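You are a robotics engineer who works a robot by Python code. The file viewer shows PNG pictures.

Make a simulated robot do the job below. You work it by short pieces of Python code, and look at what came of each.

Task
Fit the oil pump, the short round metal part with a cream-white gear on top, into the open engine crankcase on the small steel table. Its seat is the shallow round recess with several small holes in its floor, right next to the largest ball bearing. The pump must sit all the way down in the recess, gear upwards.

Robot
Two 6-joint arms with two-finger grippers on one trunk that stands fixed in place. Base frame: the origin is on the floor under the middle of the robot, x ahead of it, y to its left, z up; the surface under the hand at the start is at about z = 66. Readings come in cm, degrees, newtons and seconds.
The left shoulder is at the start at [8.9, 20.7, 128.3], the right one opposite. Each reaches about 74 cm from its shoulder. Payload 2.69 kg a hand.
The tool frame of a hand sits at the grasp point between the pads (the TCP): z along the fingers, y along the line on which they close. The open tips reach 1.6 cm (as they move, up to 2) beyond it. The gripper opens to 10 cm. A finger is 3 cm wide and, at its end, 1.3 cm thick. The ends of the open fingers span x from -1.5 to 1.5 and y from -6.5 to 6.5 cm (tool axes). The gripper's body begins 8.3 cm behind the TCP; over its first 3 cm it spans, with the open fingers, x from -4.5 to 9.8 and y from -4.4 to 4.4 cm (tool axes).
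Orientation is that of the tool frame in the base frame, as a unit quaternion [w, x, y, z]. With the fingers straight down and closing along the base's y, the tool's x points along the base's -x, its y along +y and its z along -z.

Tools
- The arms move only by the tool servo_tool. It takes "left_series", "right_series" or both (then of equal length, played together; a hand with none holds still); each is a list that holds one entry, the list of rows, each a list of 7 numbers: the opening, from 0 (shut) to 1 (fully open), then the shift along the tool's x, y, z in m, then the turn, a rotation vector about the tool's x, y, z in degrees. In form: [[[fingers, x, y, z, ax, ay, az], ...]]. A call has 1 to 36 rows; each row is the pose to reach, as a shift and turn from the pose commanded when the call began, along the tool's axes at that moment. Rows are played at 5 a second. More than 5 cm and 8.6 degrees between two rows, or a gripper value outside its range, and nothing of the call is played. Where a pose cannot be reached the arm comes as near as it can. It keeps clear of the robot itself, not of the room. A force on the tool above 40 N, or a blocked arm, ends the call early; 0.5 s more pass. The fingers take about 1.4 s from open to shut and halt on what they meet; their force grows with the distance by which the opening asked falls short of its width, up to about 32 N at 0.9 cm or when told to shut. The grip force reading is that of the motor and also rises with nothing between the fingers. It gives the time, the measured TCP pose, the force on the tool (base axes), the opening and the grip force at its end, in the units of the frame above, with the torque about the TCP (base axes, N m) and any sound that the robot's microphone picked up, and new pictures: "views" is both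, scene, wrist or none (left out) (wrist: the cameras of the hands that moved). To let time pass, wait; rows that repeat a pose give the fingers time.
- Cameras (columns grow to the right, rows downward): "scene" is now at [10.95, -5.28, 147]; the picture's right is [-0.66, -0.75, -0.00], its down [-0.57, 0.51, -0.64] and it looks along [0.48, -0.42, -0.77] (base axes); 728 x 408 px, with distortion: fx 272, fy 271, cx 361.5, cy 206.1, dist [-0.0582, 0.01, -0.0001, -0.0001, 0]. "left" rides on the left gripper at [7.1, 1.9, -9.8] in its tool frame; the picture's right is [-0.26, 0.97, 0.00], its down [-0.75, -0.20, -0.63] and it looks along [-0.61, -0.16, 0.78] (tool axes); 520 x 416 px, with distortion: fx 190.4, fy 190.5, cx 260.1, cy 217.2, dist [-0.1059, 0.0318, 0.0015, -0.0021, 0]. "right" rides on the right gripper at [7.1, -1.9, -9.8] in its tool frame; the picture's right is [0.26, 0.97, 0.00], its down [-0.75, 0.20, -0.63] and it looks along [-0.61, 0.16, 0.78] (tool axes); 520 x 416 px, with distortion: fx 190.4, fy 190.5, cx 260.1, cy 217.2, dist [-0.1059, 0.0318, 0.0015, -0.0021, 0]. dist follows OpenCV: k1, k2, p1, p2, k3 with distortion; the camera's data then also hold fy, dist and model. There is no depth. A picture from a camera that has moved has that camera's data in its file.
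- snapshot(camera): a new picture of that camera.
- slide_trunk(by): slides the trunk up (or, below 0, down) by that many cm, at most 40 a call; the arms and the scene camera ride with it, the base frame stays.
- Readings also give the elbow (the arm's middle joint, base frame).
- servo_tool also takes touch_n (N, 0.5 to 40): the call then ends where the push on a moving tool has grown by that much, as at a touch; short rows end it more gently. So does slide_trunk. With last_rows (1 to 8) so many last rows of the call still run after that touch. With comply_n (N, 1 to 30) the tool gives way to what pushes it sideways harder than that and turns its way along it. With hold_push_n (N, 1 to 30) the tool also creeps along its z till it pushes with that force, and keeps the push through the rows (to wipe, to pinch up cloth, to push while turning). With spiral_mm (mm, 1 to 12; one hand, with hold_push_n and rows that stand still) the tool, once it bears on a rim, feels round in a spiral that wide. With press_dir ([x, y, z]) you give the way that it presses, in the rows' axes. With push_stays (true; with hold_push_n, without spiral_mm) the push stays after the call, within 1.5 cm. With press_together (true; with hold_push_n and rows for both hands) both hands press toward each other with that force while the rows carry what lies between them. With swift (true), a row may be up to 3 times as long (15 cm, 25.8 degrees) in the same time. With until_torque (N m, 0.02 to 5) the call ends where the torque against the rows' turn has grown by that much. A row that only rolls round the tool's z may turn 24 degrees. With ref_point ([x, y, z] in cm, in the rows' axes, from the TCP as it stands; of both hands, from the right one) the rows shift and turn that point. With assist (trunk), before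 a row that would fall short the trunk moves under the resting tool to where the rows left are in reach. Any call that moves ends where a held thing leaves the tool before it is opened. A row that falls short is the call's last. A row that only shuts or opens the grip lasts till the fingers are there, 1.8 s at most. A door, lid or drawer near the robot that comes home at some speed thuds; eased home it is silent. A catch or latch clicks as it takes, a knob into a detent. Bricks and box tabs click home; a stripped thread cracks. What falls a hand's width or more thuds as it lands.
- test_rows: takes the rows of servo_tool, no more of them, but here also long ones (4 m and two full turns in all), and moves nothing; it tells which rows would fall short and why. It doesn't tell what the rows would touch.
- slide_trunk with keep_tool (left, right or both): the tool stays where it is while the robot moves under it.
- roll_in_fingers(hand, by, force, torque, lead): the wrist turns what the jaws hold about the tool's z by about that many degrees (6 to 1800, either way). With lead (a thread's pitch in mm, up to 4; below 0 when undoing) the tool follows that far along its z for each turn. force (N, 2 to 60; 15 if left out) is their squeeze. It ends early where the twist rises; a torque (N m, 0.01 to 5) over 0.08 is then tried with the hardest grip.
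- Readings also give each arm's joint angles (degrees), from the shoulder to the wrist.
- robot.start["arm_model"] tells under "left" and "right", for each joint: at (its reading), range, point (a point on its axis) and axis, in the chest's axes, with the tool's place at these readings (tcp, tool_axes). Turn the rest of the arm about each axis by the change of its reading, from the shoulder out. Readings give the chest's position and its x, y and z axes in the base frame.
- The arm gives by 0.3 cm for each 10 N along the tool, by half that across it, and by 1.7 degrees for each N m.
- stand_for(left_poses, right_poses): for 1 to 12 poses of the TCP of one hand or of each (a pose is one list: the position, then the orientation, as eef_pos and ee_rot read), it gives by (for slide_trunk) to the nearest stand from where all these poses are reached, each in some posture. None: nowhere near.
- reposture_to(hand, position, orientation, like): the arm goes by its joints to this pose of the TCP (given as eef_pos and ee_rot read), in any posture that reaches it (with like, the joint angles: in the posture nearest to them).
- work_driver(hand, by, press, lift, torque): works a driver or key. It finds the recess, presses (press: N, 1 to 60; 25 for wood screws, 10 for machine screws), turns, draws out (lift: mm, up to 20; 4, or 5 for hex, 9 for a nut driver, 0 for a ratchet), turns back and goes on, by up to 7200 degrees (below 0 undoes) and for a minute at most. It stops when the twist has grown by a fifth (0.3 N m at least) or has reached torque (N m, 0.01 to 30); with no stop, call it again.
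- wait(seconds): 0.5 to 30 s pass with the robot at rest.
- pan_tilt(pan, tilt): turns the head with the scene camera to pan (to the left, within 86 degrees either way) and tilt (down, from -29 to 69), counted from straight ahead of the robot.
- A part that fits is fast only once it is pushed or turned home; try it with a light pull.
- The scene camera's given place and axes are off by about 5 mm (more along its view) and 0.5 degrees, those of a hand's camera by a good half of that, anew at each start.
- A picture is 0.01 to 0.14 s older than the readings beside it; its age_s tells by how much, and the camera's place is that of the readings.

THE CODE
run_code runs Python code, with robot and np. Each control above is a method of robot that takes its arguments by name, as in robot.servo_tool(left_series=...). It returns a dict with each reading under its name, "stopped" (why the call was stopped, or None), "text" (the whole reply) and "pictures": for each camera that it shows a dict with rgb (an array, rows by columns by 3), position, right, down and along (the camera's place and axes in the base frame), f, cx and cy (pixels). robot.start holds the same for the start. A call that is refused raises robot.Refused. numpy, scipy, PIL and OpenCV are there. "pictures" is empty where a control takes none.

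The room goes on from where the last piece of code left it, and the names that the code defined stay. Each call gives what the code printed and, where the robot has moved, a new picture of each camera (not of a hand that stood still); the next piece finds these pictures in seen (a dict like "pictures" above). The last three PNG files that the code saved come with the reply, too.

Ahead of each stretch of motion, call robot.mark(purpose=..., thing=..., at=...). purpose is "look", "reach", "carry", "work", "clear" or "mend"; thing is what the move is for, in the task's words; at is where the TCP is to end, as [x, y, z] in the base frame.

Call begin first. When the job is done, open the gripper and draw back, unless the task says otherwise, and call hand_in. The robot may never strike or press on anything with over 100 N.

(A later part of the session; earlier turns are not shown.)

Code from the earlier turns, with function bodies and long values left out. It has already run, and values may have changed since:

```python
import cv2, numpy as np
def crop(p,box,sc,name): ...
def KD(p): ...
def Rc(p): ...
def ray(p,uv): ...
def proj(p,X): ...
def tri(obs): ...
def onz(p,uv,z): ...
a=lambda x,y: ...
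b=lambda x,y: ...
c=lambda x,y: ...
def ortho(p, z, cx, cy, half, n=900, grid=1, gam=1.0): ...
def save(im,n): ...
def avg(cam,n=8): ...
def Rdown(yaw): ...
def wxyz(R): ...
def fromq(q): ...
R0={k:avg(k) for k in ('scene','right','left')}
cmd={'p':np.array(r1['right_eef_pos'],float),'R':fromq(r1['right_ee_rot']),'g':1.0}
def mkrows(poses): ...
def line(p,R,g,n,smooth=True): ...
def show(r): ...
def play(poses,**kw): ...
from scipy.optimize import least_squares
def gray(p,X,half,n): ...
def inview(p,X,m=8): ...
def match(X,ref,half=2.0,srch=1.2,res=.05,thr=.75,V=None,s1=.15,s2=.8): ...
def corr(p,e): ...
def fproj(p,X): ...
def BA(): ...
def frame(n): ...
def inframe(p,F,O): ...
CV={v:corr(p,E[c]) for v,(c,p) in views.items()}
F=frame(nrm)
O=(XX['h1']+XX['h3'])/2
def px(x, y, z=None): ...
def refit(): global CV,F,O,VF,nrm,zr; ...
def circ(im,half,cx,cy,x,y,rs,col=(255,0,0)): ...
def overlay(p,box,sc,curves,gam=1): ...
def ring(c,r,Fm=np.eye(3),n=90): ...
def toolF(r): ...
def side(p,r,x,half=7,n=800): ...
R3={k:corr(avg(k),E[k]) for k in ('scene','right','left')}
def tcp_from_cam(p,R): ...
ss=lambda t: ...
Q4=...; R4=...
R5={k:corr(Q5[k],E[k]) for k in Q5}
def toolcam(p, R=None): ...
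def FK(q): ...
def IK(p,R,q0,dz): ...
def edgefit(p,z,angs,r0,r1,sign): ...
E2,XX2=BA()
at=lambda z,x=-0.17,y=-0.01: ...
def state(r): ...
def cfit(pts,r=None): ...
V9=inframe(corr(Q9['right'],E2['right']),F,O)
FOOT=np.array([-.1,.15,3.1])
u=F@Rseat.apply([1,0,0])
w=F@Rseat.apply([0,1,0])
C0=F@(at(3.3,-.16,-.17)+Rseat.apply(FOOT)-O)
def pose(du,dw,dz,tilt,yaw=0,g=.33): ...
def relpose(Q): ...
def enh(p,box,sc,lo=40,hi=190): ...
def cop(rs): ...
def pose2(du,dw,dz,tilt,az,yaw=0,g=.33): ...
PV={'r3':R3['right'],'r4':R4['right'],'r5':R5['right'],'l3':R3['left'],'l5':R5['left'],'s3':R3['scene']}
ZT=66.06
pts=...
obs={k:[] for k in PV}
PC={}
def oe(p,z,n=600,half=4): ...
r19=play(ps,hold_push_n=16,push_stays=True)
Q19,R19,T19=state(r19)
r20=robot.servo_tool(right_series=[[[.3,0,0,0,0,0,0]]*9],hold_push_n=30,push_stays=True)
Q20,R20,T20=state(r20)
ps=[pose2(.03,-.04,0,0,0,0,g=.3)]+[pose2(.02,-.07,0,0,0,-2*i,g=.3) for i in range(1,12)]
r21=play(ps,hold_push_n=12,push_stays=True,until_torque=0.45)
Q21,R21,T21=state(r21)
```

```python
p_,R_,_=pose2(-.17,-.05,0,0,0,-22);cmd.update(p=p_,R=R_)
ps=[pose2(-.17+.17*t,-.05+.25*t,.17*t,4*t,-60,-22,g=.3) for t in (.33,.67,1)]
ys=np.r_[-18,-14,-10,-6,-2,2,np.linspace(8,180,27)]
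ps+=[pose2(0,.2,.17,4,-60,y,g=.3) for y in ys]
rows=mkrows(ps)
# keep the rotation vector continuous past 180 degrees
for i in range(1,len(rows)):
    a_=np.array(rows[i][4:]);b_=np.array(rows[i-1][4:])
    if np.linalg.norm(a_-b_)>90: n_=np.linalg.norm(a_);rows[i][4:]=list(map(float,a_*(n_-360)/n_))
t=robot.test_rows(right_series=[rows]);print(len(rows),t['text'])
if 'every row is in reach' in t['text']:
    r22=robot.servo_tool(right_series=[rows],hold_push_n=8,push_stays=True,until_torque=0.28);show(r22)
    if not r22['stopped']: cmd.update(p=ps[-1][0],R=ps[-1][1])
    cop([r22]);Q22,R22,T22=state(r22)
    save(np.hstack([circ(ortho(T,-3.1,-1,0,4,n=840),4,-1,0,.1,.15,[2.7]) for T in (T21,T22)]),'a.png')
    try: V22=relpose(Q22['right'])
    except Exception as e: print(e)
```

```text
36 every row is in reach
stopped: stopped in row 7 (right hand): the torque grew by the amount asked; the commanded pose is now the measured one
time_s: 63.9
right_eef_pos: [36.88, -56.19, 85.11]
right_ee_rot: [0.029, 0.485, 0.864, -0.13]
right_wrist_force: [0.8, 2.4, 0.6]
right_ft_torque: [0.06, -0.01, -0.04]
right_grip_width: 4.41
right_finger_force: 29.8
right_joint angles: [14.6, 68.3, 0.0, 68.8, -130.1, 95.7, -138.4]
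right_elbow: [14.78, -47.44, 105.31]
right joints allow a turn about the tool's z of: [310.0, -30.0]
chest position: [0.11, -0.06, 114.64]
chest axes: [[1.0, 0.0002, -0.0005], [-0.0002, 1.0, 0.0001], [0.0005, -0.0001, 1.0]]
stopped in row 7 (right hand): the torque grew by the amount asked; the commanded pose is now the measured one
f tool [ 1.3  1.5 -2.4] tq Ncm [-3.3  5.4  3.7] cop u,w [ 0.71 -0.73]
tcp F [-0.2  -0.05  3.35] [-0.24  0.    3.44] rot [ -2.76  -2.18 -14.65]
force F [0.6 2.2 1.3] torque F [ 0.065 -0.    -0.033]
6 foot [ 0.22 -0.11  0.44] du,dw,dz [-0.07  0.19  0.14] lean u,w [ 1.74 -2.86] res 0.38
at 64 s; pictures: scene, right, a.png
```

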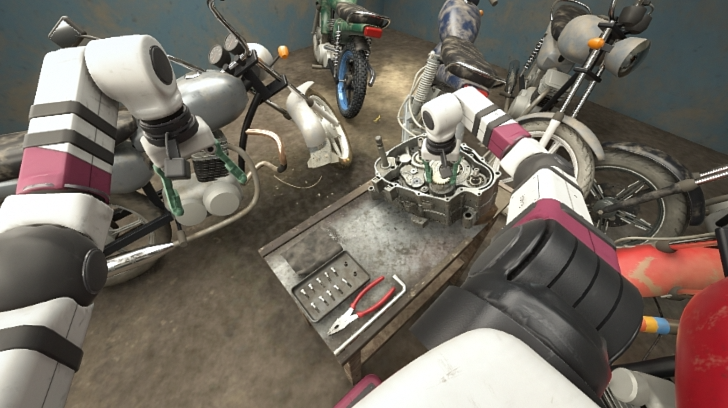

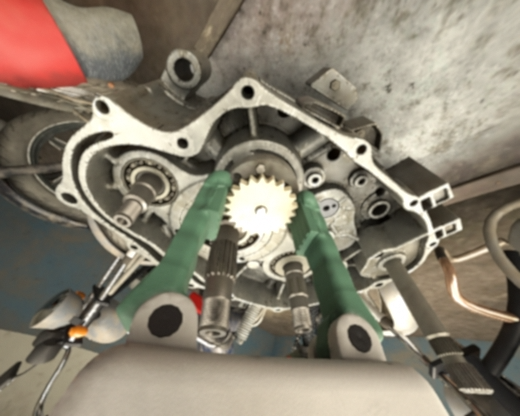

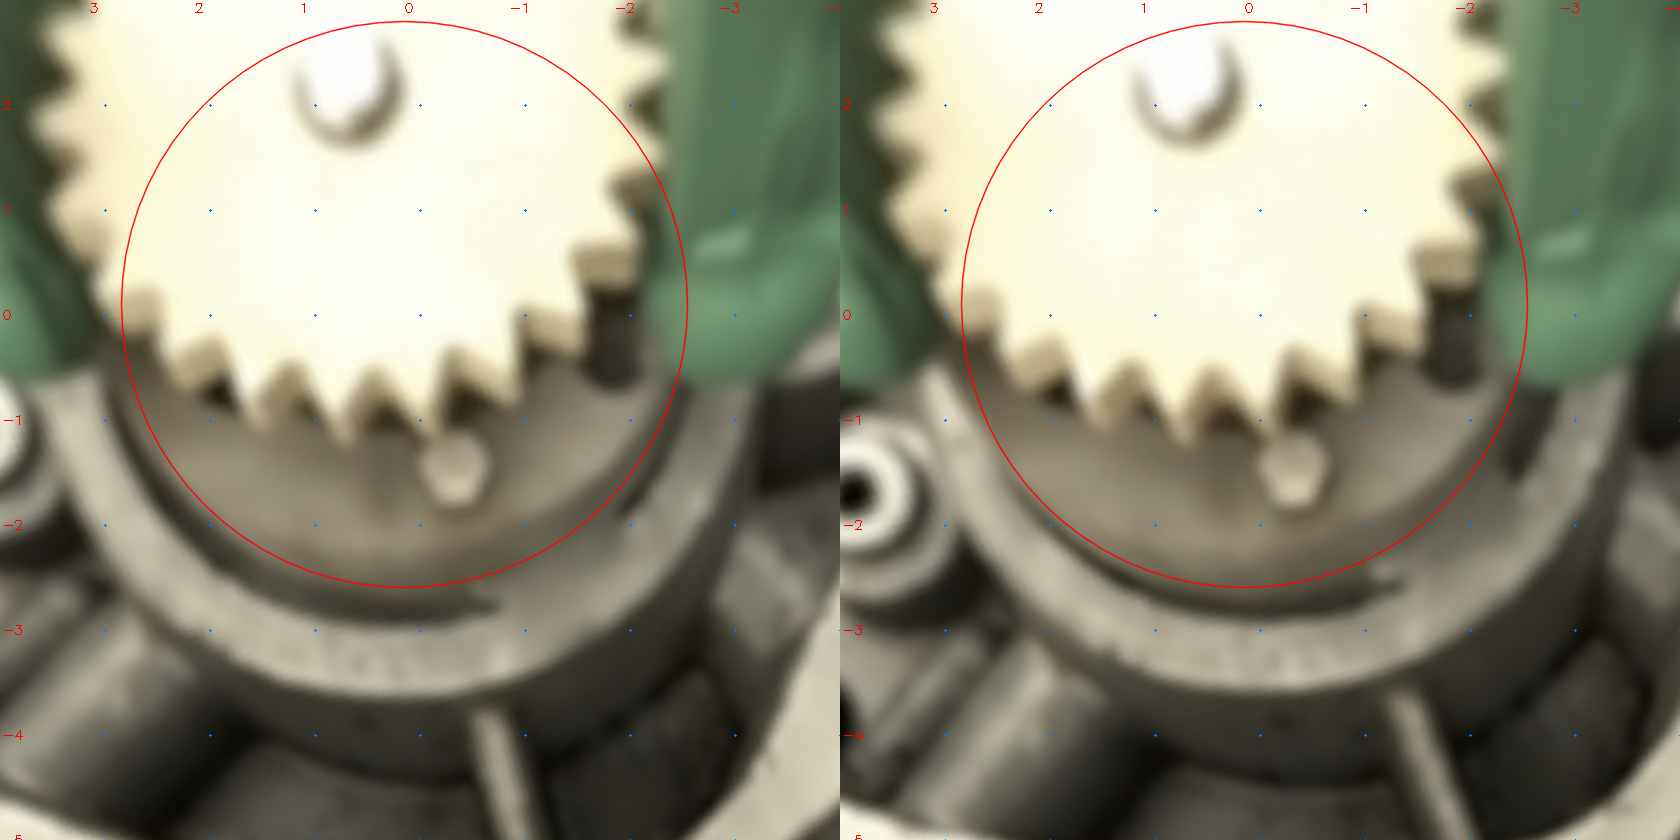

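```python
def cont(rows):
    for i in range(1,len(rows)):
        a_=np.array(rows[i][4:]);b_=np.array(rows[i-1][4:])
        if np.linalg.norm(a_-b_)>90: n_=np.linalg.norm(a_);rows[i][4:]=list(map(float,a_*(n_-360)/n_))
    return rows
Rm=fromq(r22['right_ee_rot']);cmd.update(R=Rm,p=O+F.T@(C0-.07*u+.19*w+[0,0,.14])-Rm.apply(FOOT))
ys=np.r_[-14.6,-14.6,-13,-10,-7,-4,-1,3,np.linspace(8,180,28)]
ps=[pose2(0,.2,0.02,4.5,-60,y,g=.3) for y in ys]
r23=robot.servo_tool(right_series=[cont(mkrows(ps))],hold_push_n=8,push_stays=True,until_torque=0.33);show(r23)
if not r23['stopped']: cmd.update(p=ps[-1][0],R=ps[-1][1])
cop([r23]);Q23,R23,T23=state(r23)
save(np.hstack([circ(ortho(T,-3.1,-1,0,4,n=840),4,-1,0,.1,.15,[2.7]) for T in (T22,T23)]),'a.png')
try: V23=relpose(Q23['right'])
except Exception as e: print(e)
```

```text
stopped: None
time_s: 76.4
right_eef_pos: [37.01, -55.98, 84.89]
right_ee_rot: [0.125, 0.796, -0.59, 0.055]
right_wrist_force: [1.6, -0.2, 6.6]
right_still pressing with: 8
right_ft_torque: [-0.03, 0.2, 0.03]
right_grip_width: 4.41
right_finger_force: 29.7
right_joint angles: [14.2, 68.1, 0.0, 69.4, -130.3, 94.8, 56.7]
right_elbow: [14.55, -47.6, 105.05]
right joints allow a turn about the tool's z of: [110.0, -220.0]
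chest position: [-0.11, 0.03, 114.61]
chest axes: [[1.0, 0.0001, 0.0003], [-0.0001, 1.0, -0.0008], [-0.0003, 0.0008, 1.0]]
f tool [ 2.5 -0.4 -7.6] tq Ncm [-18.7  -2.2  -8. ] cop u,w [-1.21  2.5 ]
tcp F [0.01 0.08 3.36] [-0.09  0.26  3.3 ] rot [ -4.22   5.82 179.83]
force F [ 0.7 -1.8  6.5] torque F [-0.04   0.187  0.072]
5 foot [ 0.45 -0.19  0.47] du,dw,dz [-0.21  0.38  0.17] lean u,w [ 2.63 -3.52] res 0.85
at 76 s; pictures: scene, right, a.png
```

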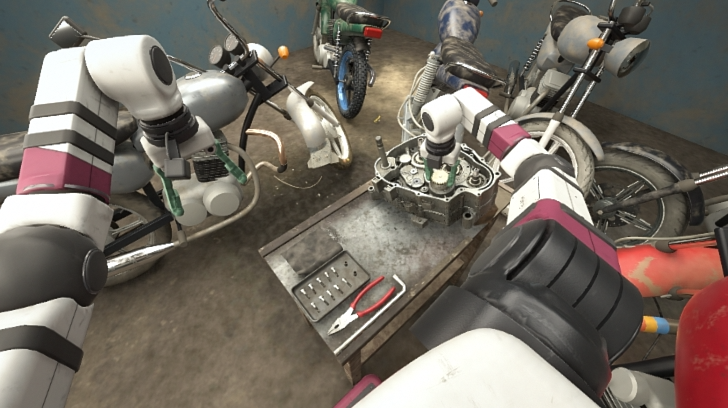

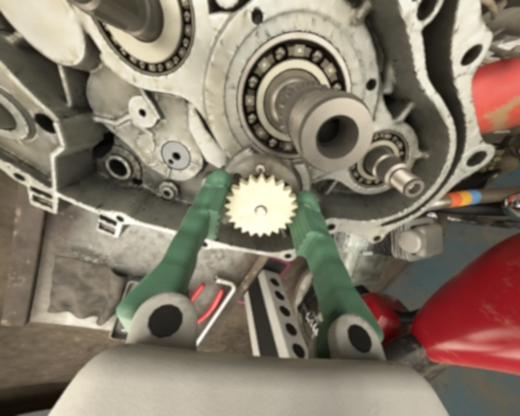

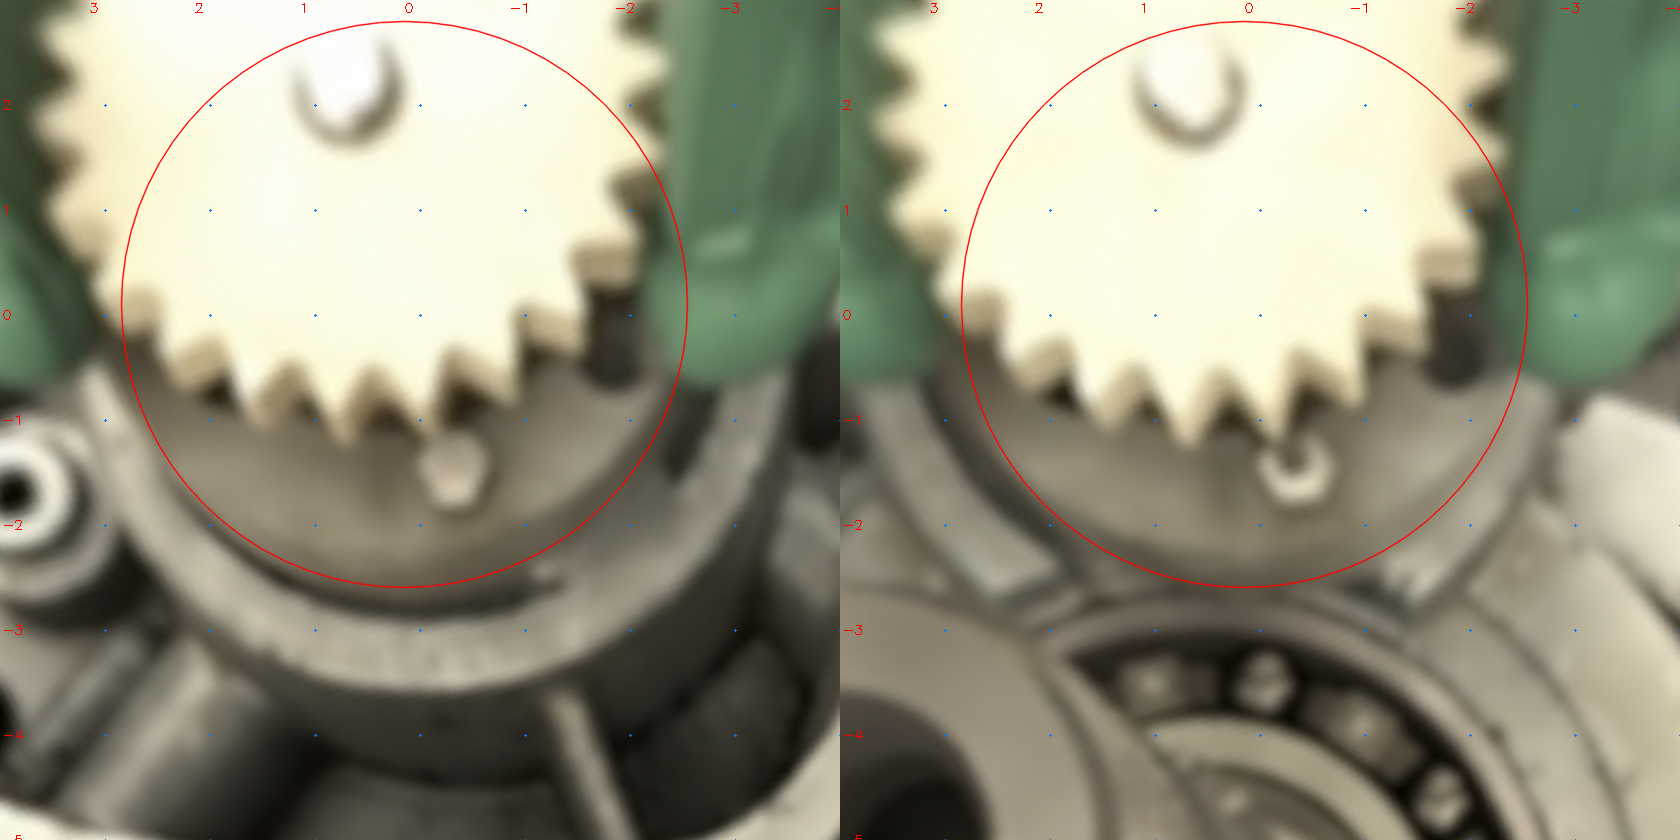

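```python
save(np.hstack([circ(ortho(V,.1,0,0,5,n=850,grid=1,gam=.8),5,0,0,.02,-.09,[2.88,3.48]) for V in (V9,V23)]),'a.png')
save(overlay(R23['scene'],(360,120,520,250),8,[],gam=.7),'b.png')
save(np.hstack([overlay(R0['right'],(0,10,200,170),5,[],gam=.6),overlay(Q4['right'],(0,200,160,360),5,[],gam=.6)]),'c.png')
```

```text
at 76 s; pictures: a.png, b.png, c.png
```

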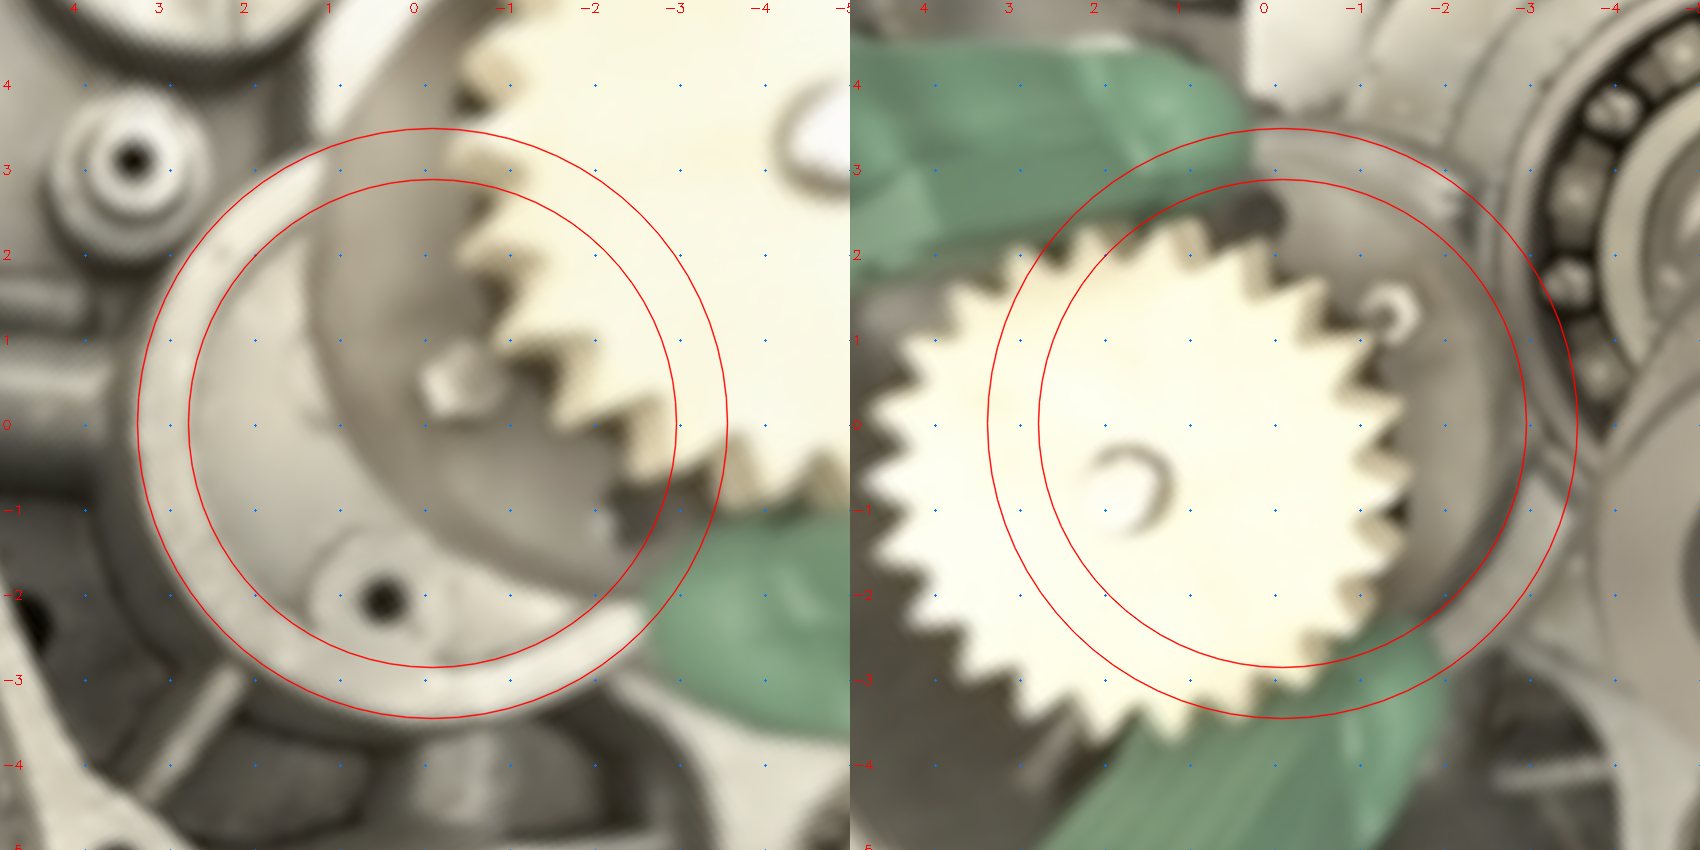

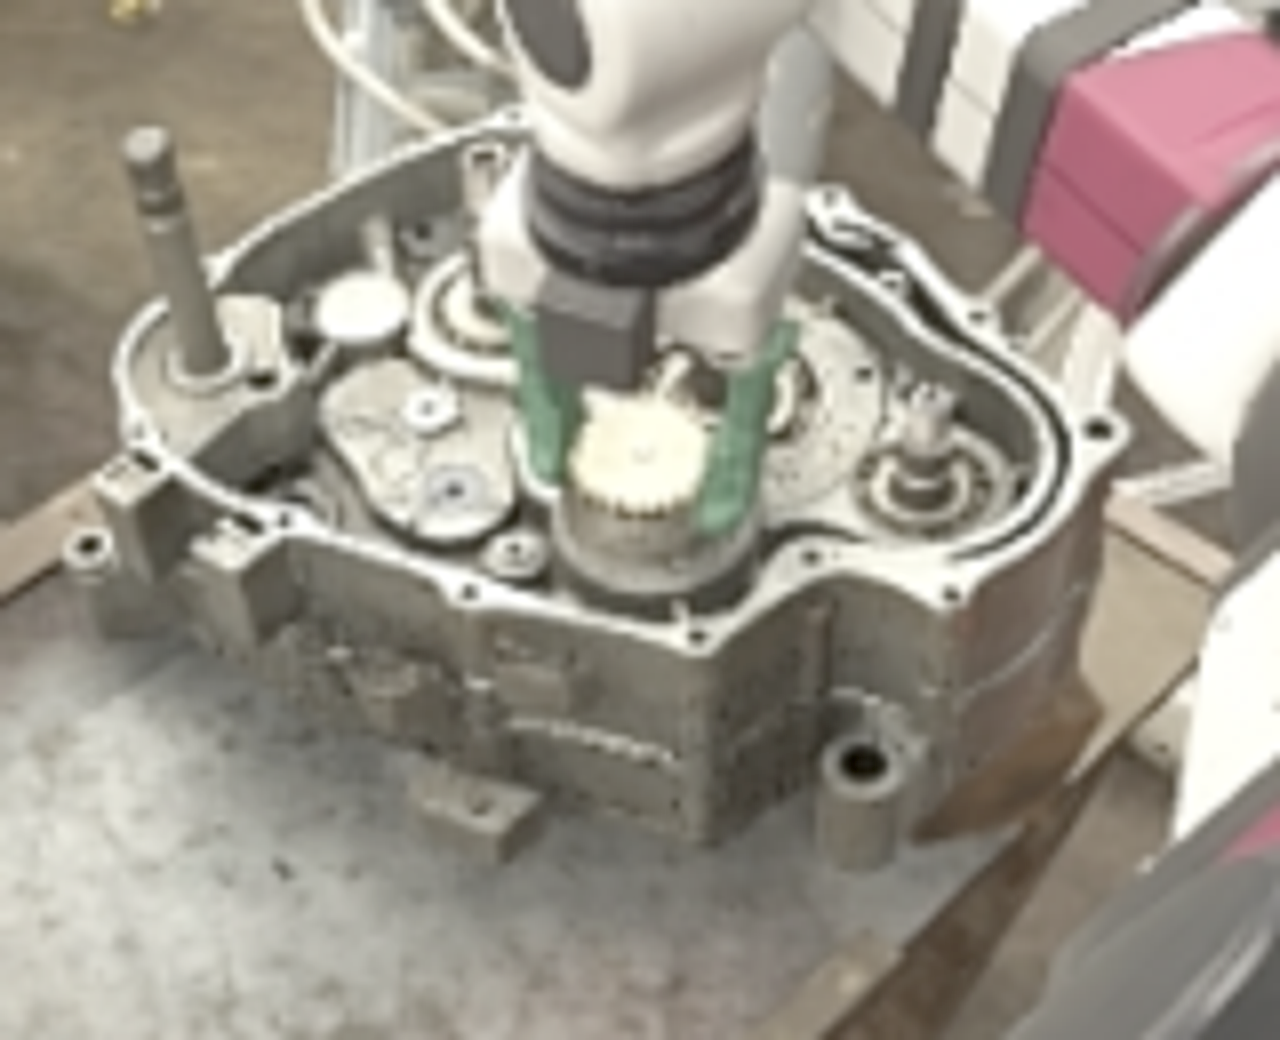

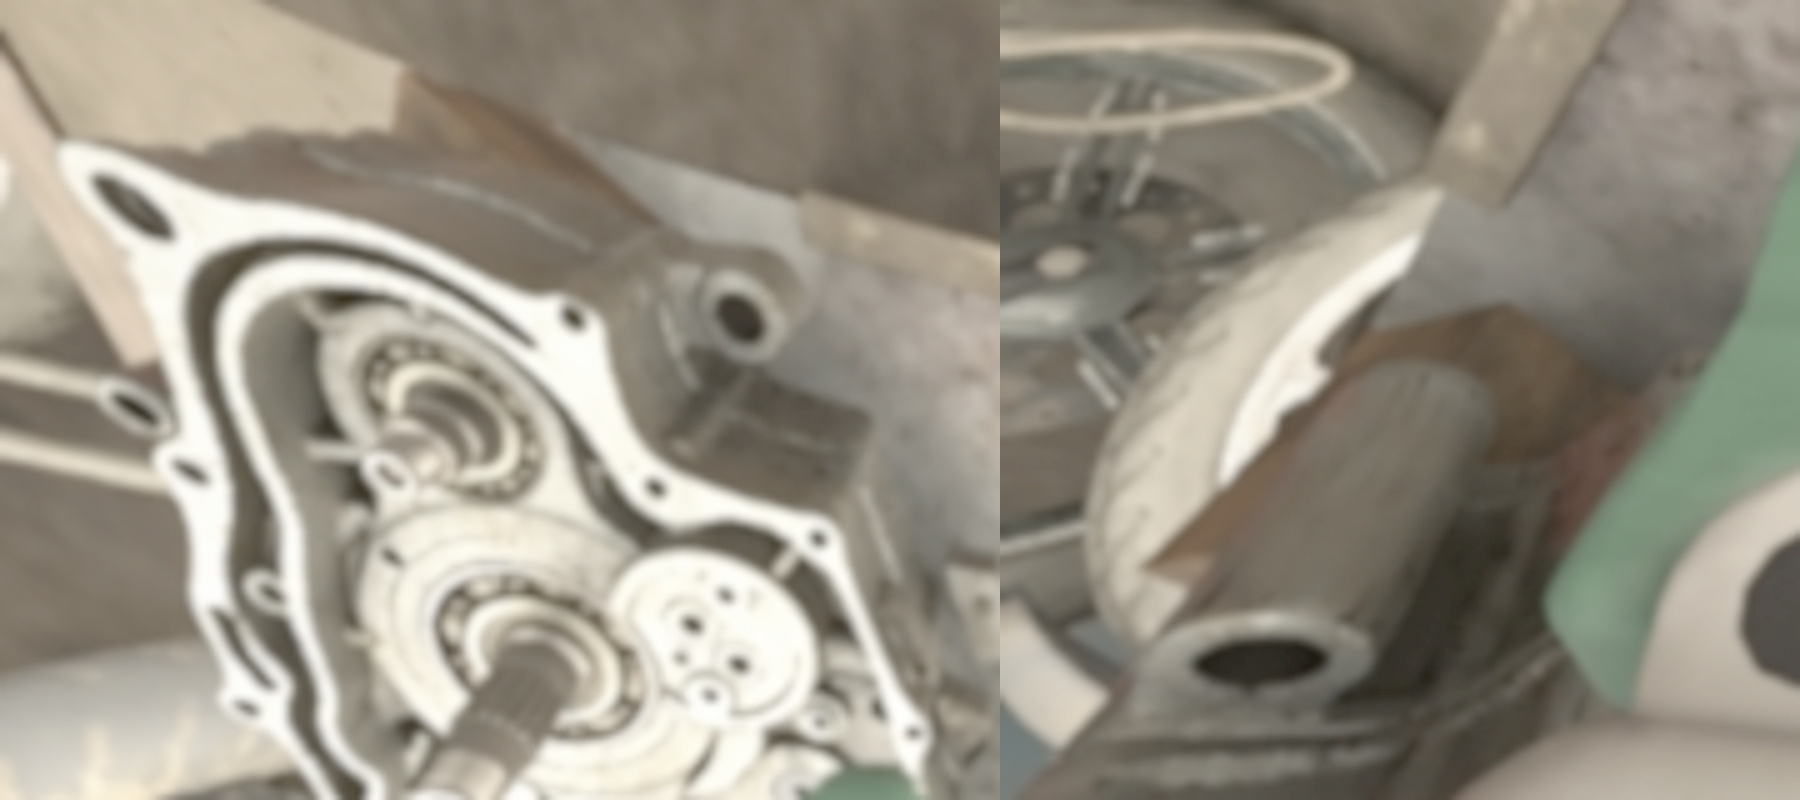

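```python
p_,R_,_=pose2(-.1,.38,-.07,4.5,-60,180);cmd.update(p=p_,R=R_)
ps=[pose2(-.1+.12*t,.38*(1-t),z,4.5*(1-t),-60,180,g=.3) for t,z in ((.2,.15),(.5,.18),(.8,.12),(1,.08))]
r24=play(ps)
Q24,R24,T24=state(r24);V24=relpose(Q24['right'])
save(np.hstack([circ(ortho(V,.1,0,0,5,n=850,grid=1,gam=.8),5,0,0,.02,-.09,[2.88,3.48]) for V in (inframe(corr(Q24['scene'],E2['scene']),F,O),V24)]),'a.png')
```

```text
stopped: None
time_s: 77.6
right_eef_pos: [36.87, -56.25, 84.85]
right_ee_rot: [0.137, 0.793, -0.593, 0.019]
right_wrist_force: [1.4, 0.4, 0.7]
right_ft_torque: [-0.03, -0.04, 0.03]
right_grip_width: 4.41
right_finger_force: 29.3
right_joint angles: [18.1, 66.3, 0.0, 65.0, -133.4, 99.2, 53.9]
right_elbow: [15.81, -47.09, 104.55]
right joints allow a turn about the tool's z of: [110.0, -220.0]
chest position: [0.1, -0.02, 114.56]
chest axes: [[1.0, 0.0, -0.0002], [0.0, 1.0, 0.0001], [0.0002, -0.0001, 1.0]]
tcp F [-0.27  0.05  3.33] [-0.21  0.01  3.18] rot [ -0.31   0.18 179.86]
force F [1.3 0.2 1. ] torque F [-0.032 -0.046  0.015]
4 foot [ 0.11 -0.18  0.34] du,dw,dz [-0.1   0.07  0.04] lean u,w [ 0.35 -0.07] res 0.93
at 78 s; pictures: scene, right, a.png
```

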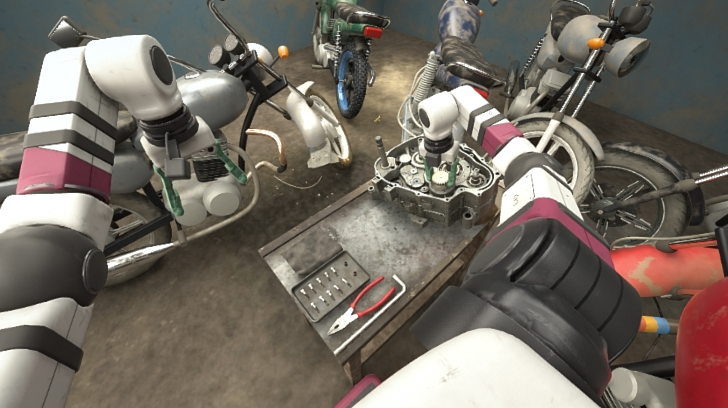

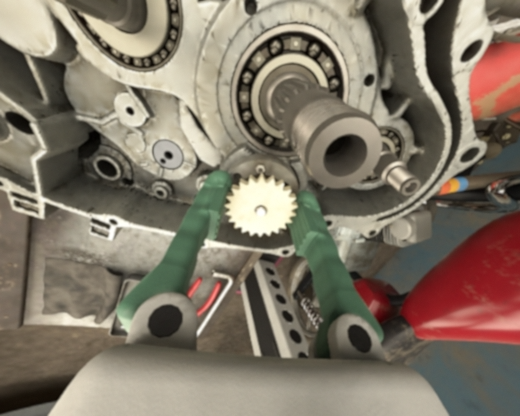

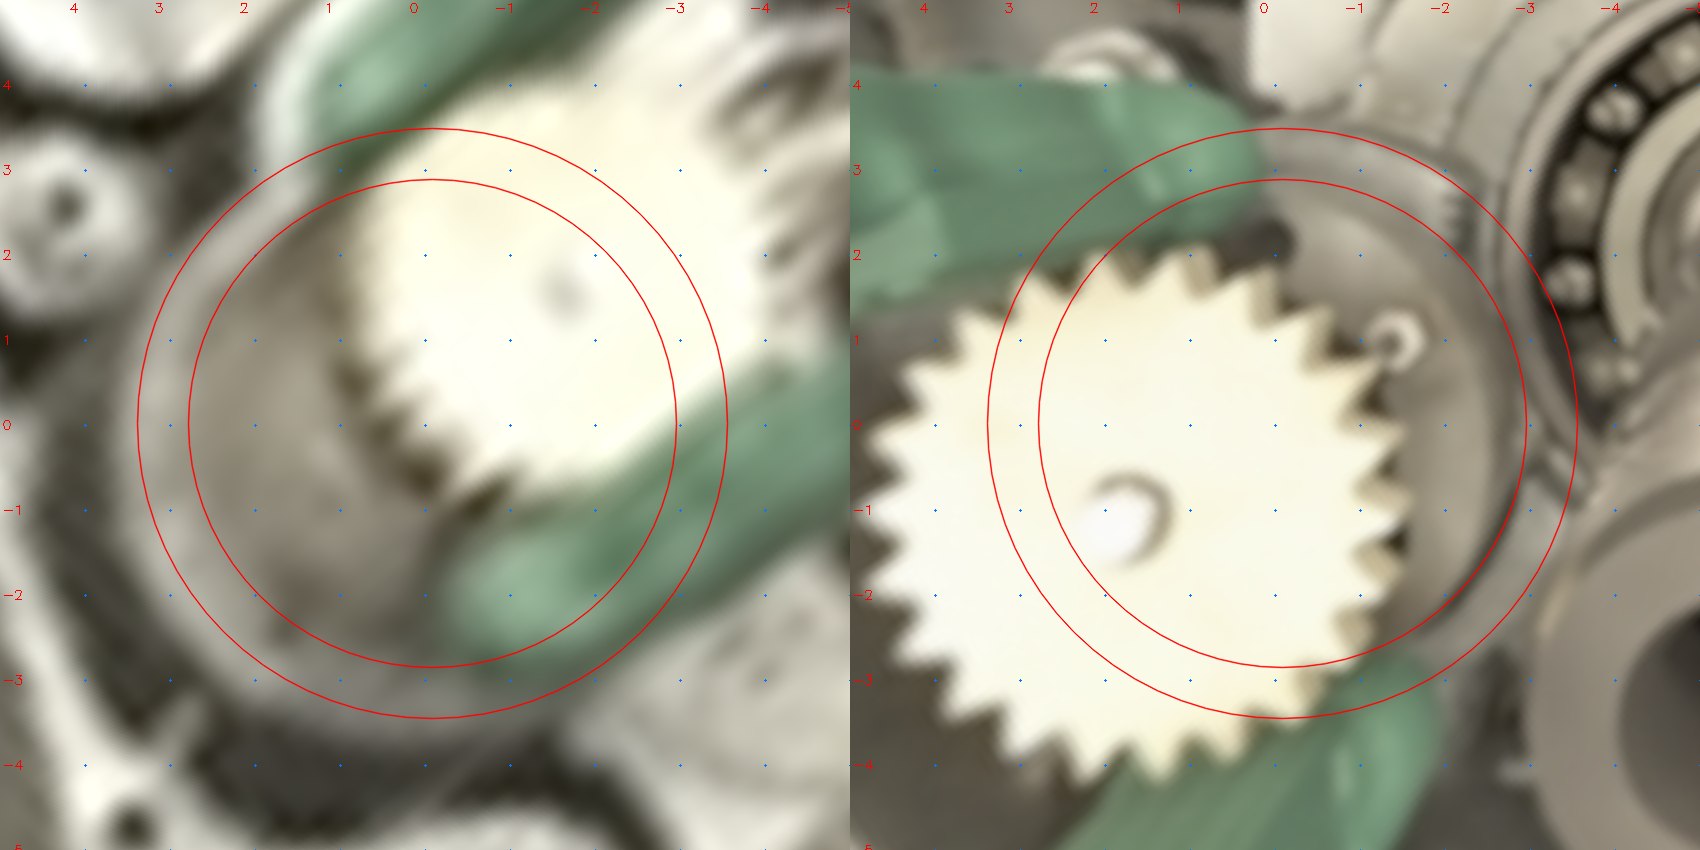

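```python
ps=[pose2(.06,-.08,.1,0,0,180,g=.3)]*10
r25=robot.servo_tool(right_series=[mkrows(ps)],hold_push_n=28,push_stays=True);show(r25)
Q25,R25,T25=state(r25);V25=relpose(Q25['right'])
fz=-(fromq(r25['right_ee_rot']).inv().apply(np.array(r25['right_wrist_force'])+[0,0,1.2]))[2]
save(np.hstack([circ(ortho(V,.1,0,0,5,n=850,grid=1,gam=.8),5,0,0,.02,-.09,[2.88,3.48]) for V in (V24,V25)]),'a.png')
print(fz)
```

```text
stopped: None
time_s: 79.8
right_eef_pos: [36.79, -56.24, 84.82]
right_ee_rot: [0.139, 0.792, -0.594, 0.025]
right_wrist_force: [3.0, 3.6, 24.4]
right_mean force: [3.54, 3.21, 22.76]
right_still pressing with: 28
right_ft_torque: [-0.08, -0.01, 0.02]
right_grip_width: 4.41
right_finger_force: 30.0
right_joint angles: [17.9, 66.0, 0.0, 64.2, -133.8, 98.0, 53.4]
right_elbow: [15.92, -47.05, 104.86]
right joints allow a turn about the tool's z of: [120.0, -220.0]
chest position: [-0.22, 0.49, 114.5]
chest axes: [[1.0, 0.0, 0.0018], [0.0, 1.0, -0.0049], [-0.0018, 0.0049, 1.0]]
tcp F [-0.26  0.13  3.23] [-0.29  0.02  3.14] rot [   1.35   -0.51 -179.88]
force F [-0.3 -2.3 24.7] torque F [-0.082 -0.014  0.006]
5 foot [ 0.12 -0.18  0.3 ] du,dw,dz [-0.1   0.07 -0.  ] lean u,w [ 0.76 -0.21] res 0.94
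25.85490267447697
at 80 s; pictures: scene, left, a.png
```

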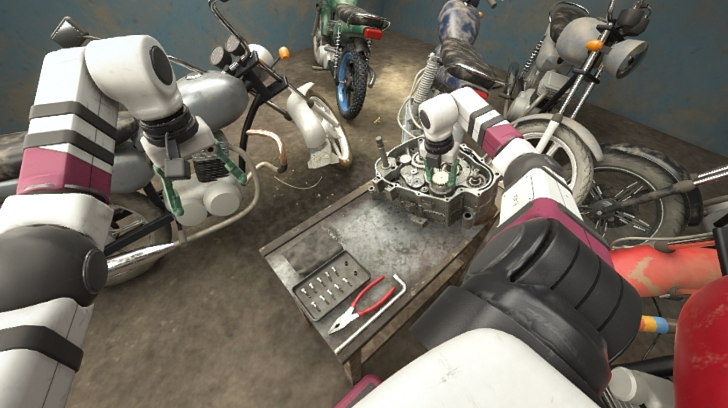

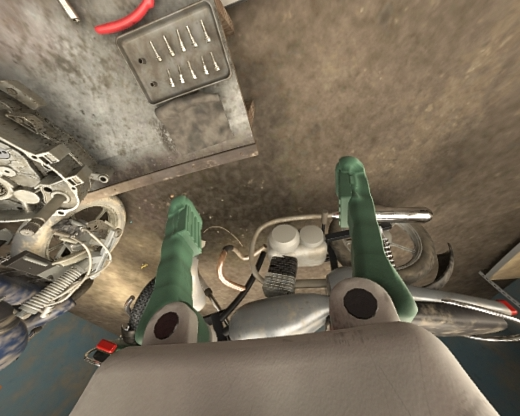

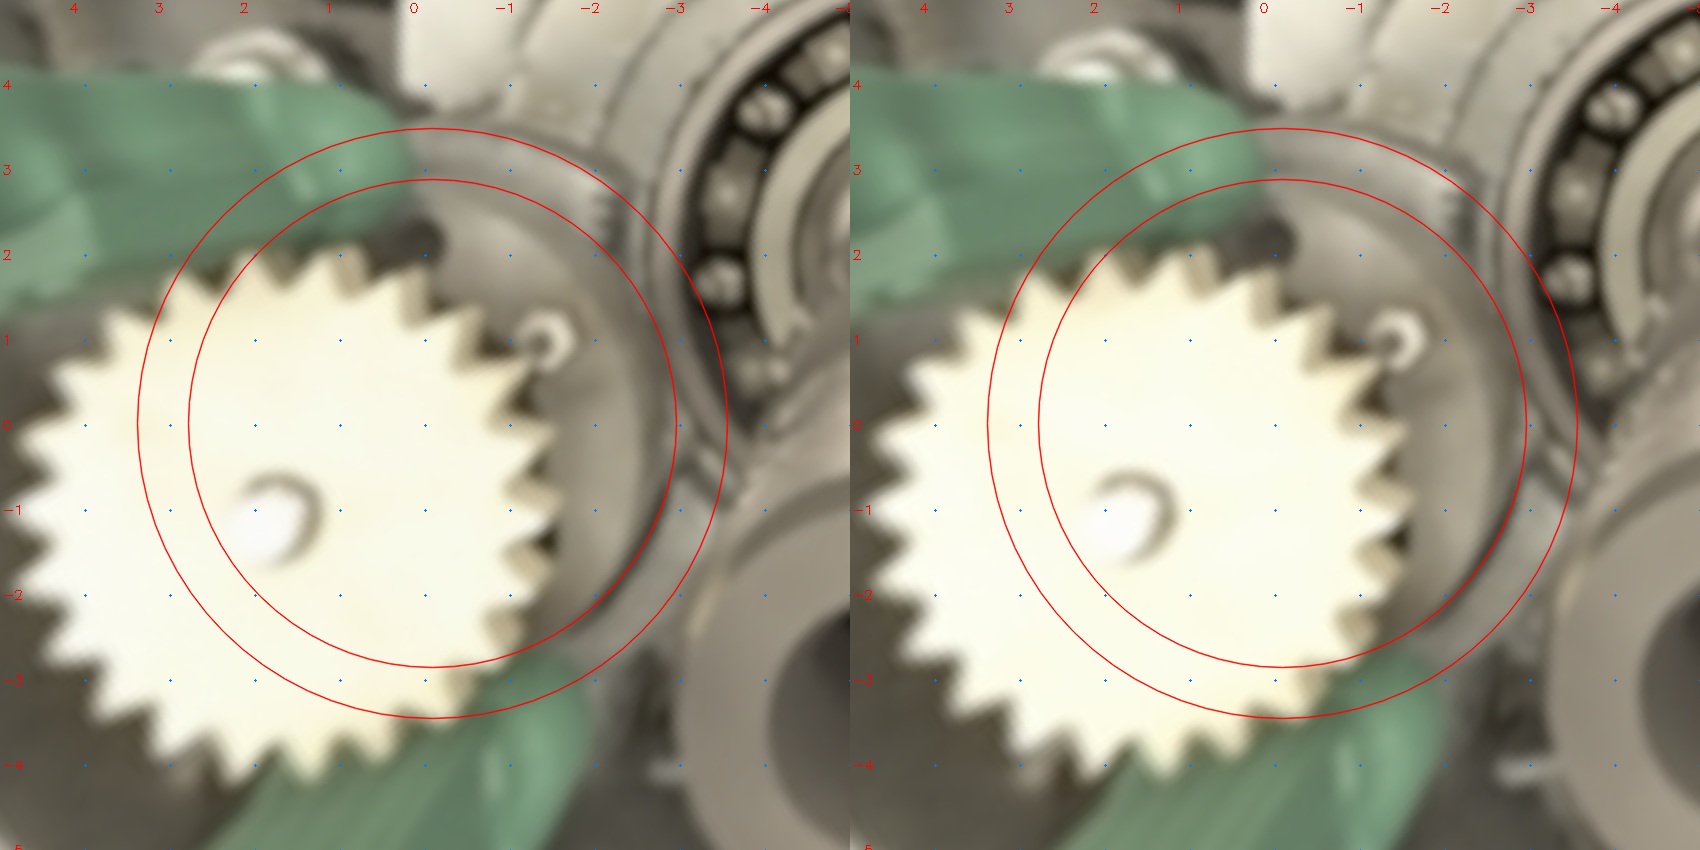

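```python
r26=robot.servo_tool(right_series=[[[.3,0,0,-z/100,0,0,0] for z in (.3,.6,.8,.92,.92,.92,.92)]]);show(r26)
Q26,R26,T26=state(r26);V26=relpose(Q26['right'])
```

```text
stopped: None
time_s: 81.3
right_eef_pos: [36.8, -56.25, 84.83]
right_ee_rot: [0.136, 0.793, -0.593, 0.024]
right_wrist_force: [2.4, 3.7, 10.9]
right_mean force: [2.33, 3.98, 10.02]
right_ft_torque: [-0.12, -0.18, 0.02]
right_grip_width: 4.41
right_finger_force: 29.5
right_joint angles: [17.5, 66.4, 0.0, 65.2, -133.3, 98.3, 54.0]
right_elbow: [15.96, -46.77, 104.73]
right joints allow a turn about the tool's z of: [110.0, -220.0]
chest position: [0.11, 0.23, 114.6]
chest axes: [[1.0, 0.0, 0.0005], [0.0, 1.0, -0.0024], [-0.0005, 0.0024, 1.0]]
tcp F [-0.31  0.08  3.18] [-0.28  0.01  3.15] rot [ -0.91   0.85 179.94]
force F [ 0.8  1.  11.7] torque F [-0.116 -0.18  -0.04 ]
5 foot [ 0.12 -0.18  0.3 ] du,dw,dz [-0.1   0.07 -0.  ] lean u,w [ 0.69 -0.23] res 0.81
at 81 s; pictures: scene
```

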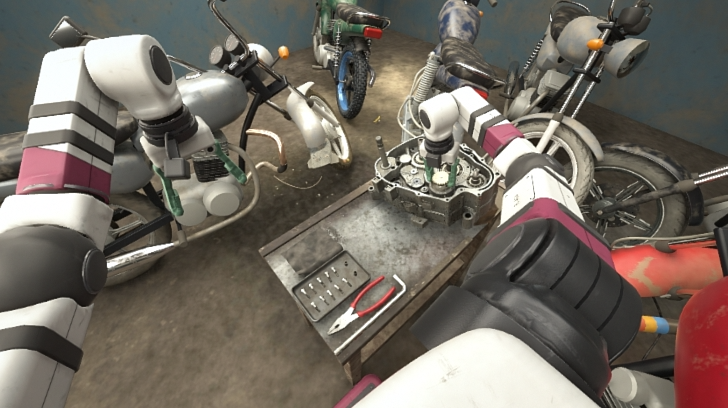

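```python
r27=robot.servo_tool(right_series=[[[.3,0,0,-z/100,0,0,0] for z in (.3,.6,.85,1.0,1.0,1.0,1.0)]]);show(r27)
Q27,R27,T27=state(r27);V27=relpose(Q27['right'])
save(np.hstack([circ(ortho(V,.1,0,0,5,n=850,grid=1,gam=.8),5,0,0,.02,-.09,[2.88,3.48]) for V in (V25,V27)]),'a.png')
```

```text
stopped: None
time_s: 83.0
right_eef_pos: [36.7, -56.2, 85.23]
right_ee_rot: [0.137, 0.792, -0.594, 0.018]
right_wrist_force: [0.0, 0.1, -1.6]
right_mean force: [0.11, 0.03, -1.64]
right_ft_torque: [0.01, -0.04, -0.02]
right_grip_width: 4.41
right_finger_force: 29.9
right_joint angles: [17.9, 66.8, 0.0, 65.6, -132.8, 99.7, 54.2]
right_elbow: [16.01, -46.95, 104.78]
right joints allow a turn about the tool's z of: [110.0, -220.0]
chest position: [-0.05, 0.04, 114.67]
chest axes: [[1.0, -0.0002, -0.0004], [0.0002, 1.0, 0.0005], [0.0004, -0.0005, 1.0]]
tcp F [-0.36 -0.07  3.5 ] [-0.43 -0.04  3.53] rot [ 1.4000e-01 -4.0000e-02 -1.7999e+02]
force F [ 0.2  0.5 -1.5] torque F [ 0.014 -0.034 -0.027]
4 foot [-0.03 -0.27  0.62] du,dw,dz [-0.14 -0.1   0.32] lean u,w [-0.02  0.13] res 0.76
at 83 s; pictures: scene, right, a.png
```

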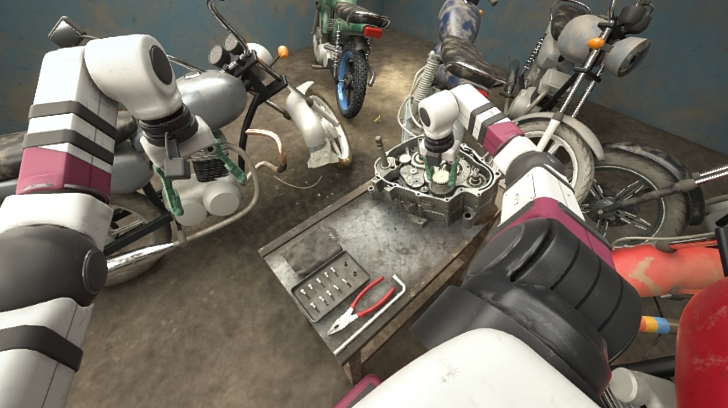

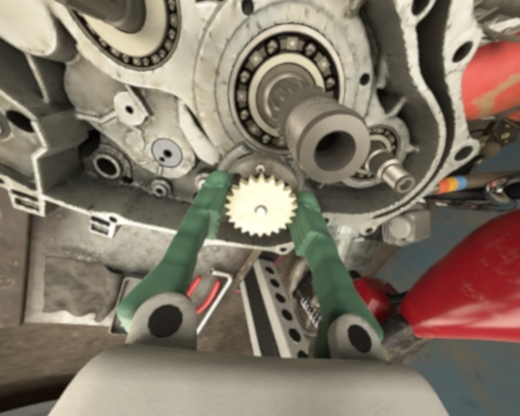

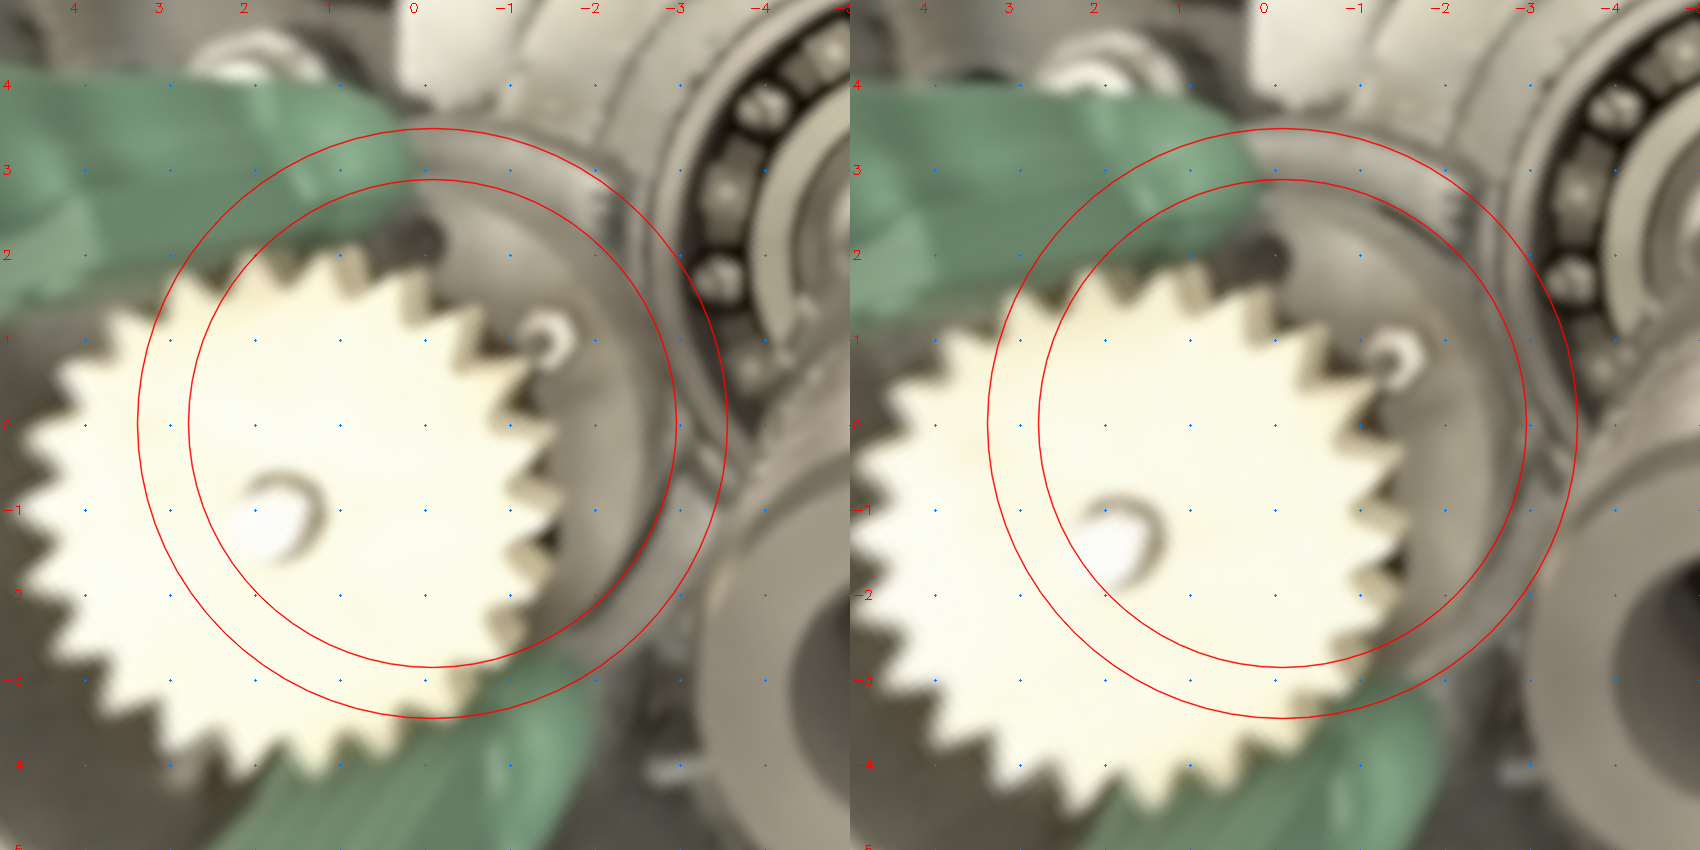

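```python
p_,R_,_=pose2(-.14,-.1,.35,0,0,180);cmd.update(p=p_,R=R_)
robot.mark(purpose='mend',thing='oil pump',at=pose2(0,0,0,0,0,180)[0].round(2).tolist())
ps=[pose2(-.14*(1-t),-.1*(1-t),z,0,0,180,g=.3) for t,z in ((.2,.9),(.5,1.9),(.8,2.8),(1,3.2),(1,2.8),(1,1.9),(1,1.0),(1,.45),(1,.2),(1,.12))]
r28=play(ps)
Q28,R28,T28=state(r28);V28=relpose(Q28['right'])
r29=robot.servo_tool(right_series=[[[.3,0,0,0,0,0,0]]*5],hold_push_n=25,spiral_mm=1.5);show(r29)
Q29,R29,T29=state(r29);V29=relpose(Q29['right'])
save(np.hstack([circ(ortho(V,.1,0,0,5,n=850,grid=1,gam=.8),5,0,0,.02,-.09,[2.88,3.48]) for V in (V28,V29)]),'a.png')
```

```text
stopped: None
time_s: 85.4
right_eef_pos: [36.79, -56.08, 84.86]
right_ee_rot: [0.137, 0.792, -0.594, 0.018]
right_wrist_force: [0.6, -0.6, -1.3]
right_ft_torque: [0.0, 0.02, 0.0]
right_grip_width: 4.41
right_finger_force: 30.0
right_joint angles: [17.9, 66.4, 0.0, 65.4, -133.2, 99.5, 54.3]
right_elbow: [16.24, -46.87, 105.01]
right joints allow a turn about the tool's z of: [110.0, -220.0]
chest position: [-0.05, 0.04, 114.67]
chest axes: [[1.0, -0.0001, -0.0003], [0.0001, 1.0, 0.0005], [0.0003, -0.0005, 1.0]]
tcp F [-0.21  0.22  3.16] [-0.3   0.17  3.22] rot [ 1.4000e-01 -4.0000e-02 -1.7999e+02]
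force F [ 0.8 -0.3 -1.3] torque F [-0.001  0.019  0.005]
5 foot [ 0.05 -0.07  0.36] du,dw,dz [0.02 0.04 0.06] lean u,w [-0.06  0.26] res 0.64
stopped: None
time_s: 102.4
right_eef_pos: [36.79, -56.22, 84.73]
right_ee_rot: [0.136, 0.793, -0.593, 0.02]
right_wrist_force: [-1.9, 3.0, 4.5]
right_mean force: [0.82, 1.76, 6.1]
right_ft_torque: [-0.01, -0.11, 0.02]
right_grip_width: 4.41
right_finger_force: 29.9
right_joint angles: [18.1, 66.1, 0.0, 64.8, -133.5, 98.8, 53.7]
right_elbow: [15.83, -46.87, 104.51]
right joints allow a turn about the tool's z of: [110.0, -220.0]
the right tool went since the first touch: [0.06, -0.11, 0.0]
chest position: [-0.02, 0.15, 114.66]
chest axes: [[1.0, -0.0006, 0.0006], [0.0006, 1.0, -0.001], [-0.0006, 0.001, 1.0]]
tcp F [-0.16  0.01  3.2 ] [-0.27  0.06  3.06] rot [ -0.34   0.43 179.88]
force F [-2.6  1.8  4.8] torque F [-0.009 -0.112 -0.008]
4 foot [ 0.19 -0.25  0.31] du,dw,dz [-0.19  0.12  0.01] lean u,w [ 0.27 -0.15] res 0.78
at 102 s; pictures: scene, right, a.png
```

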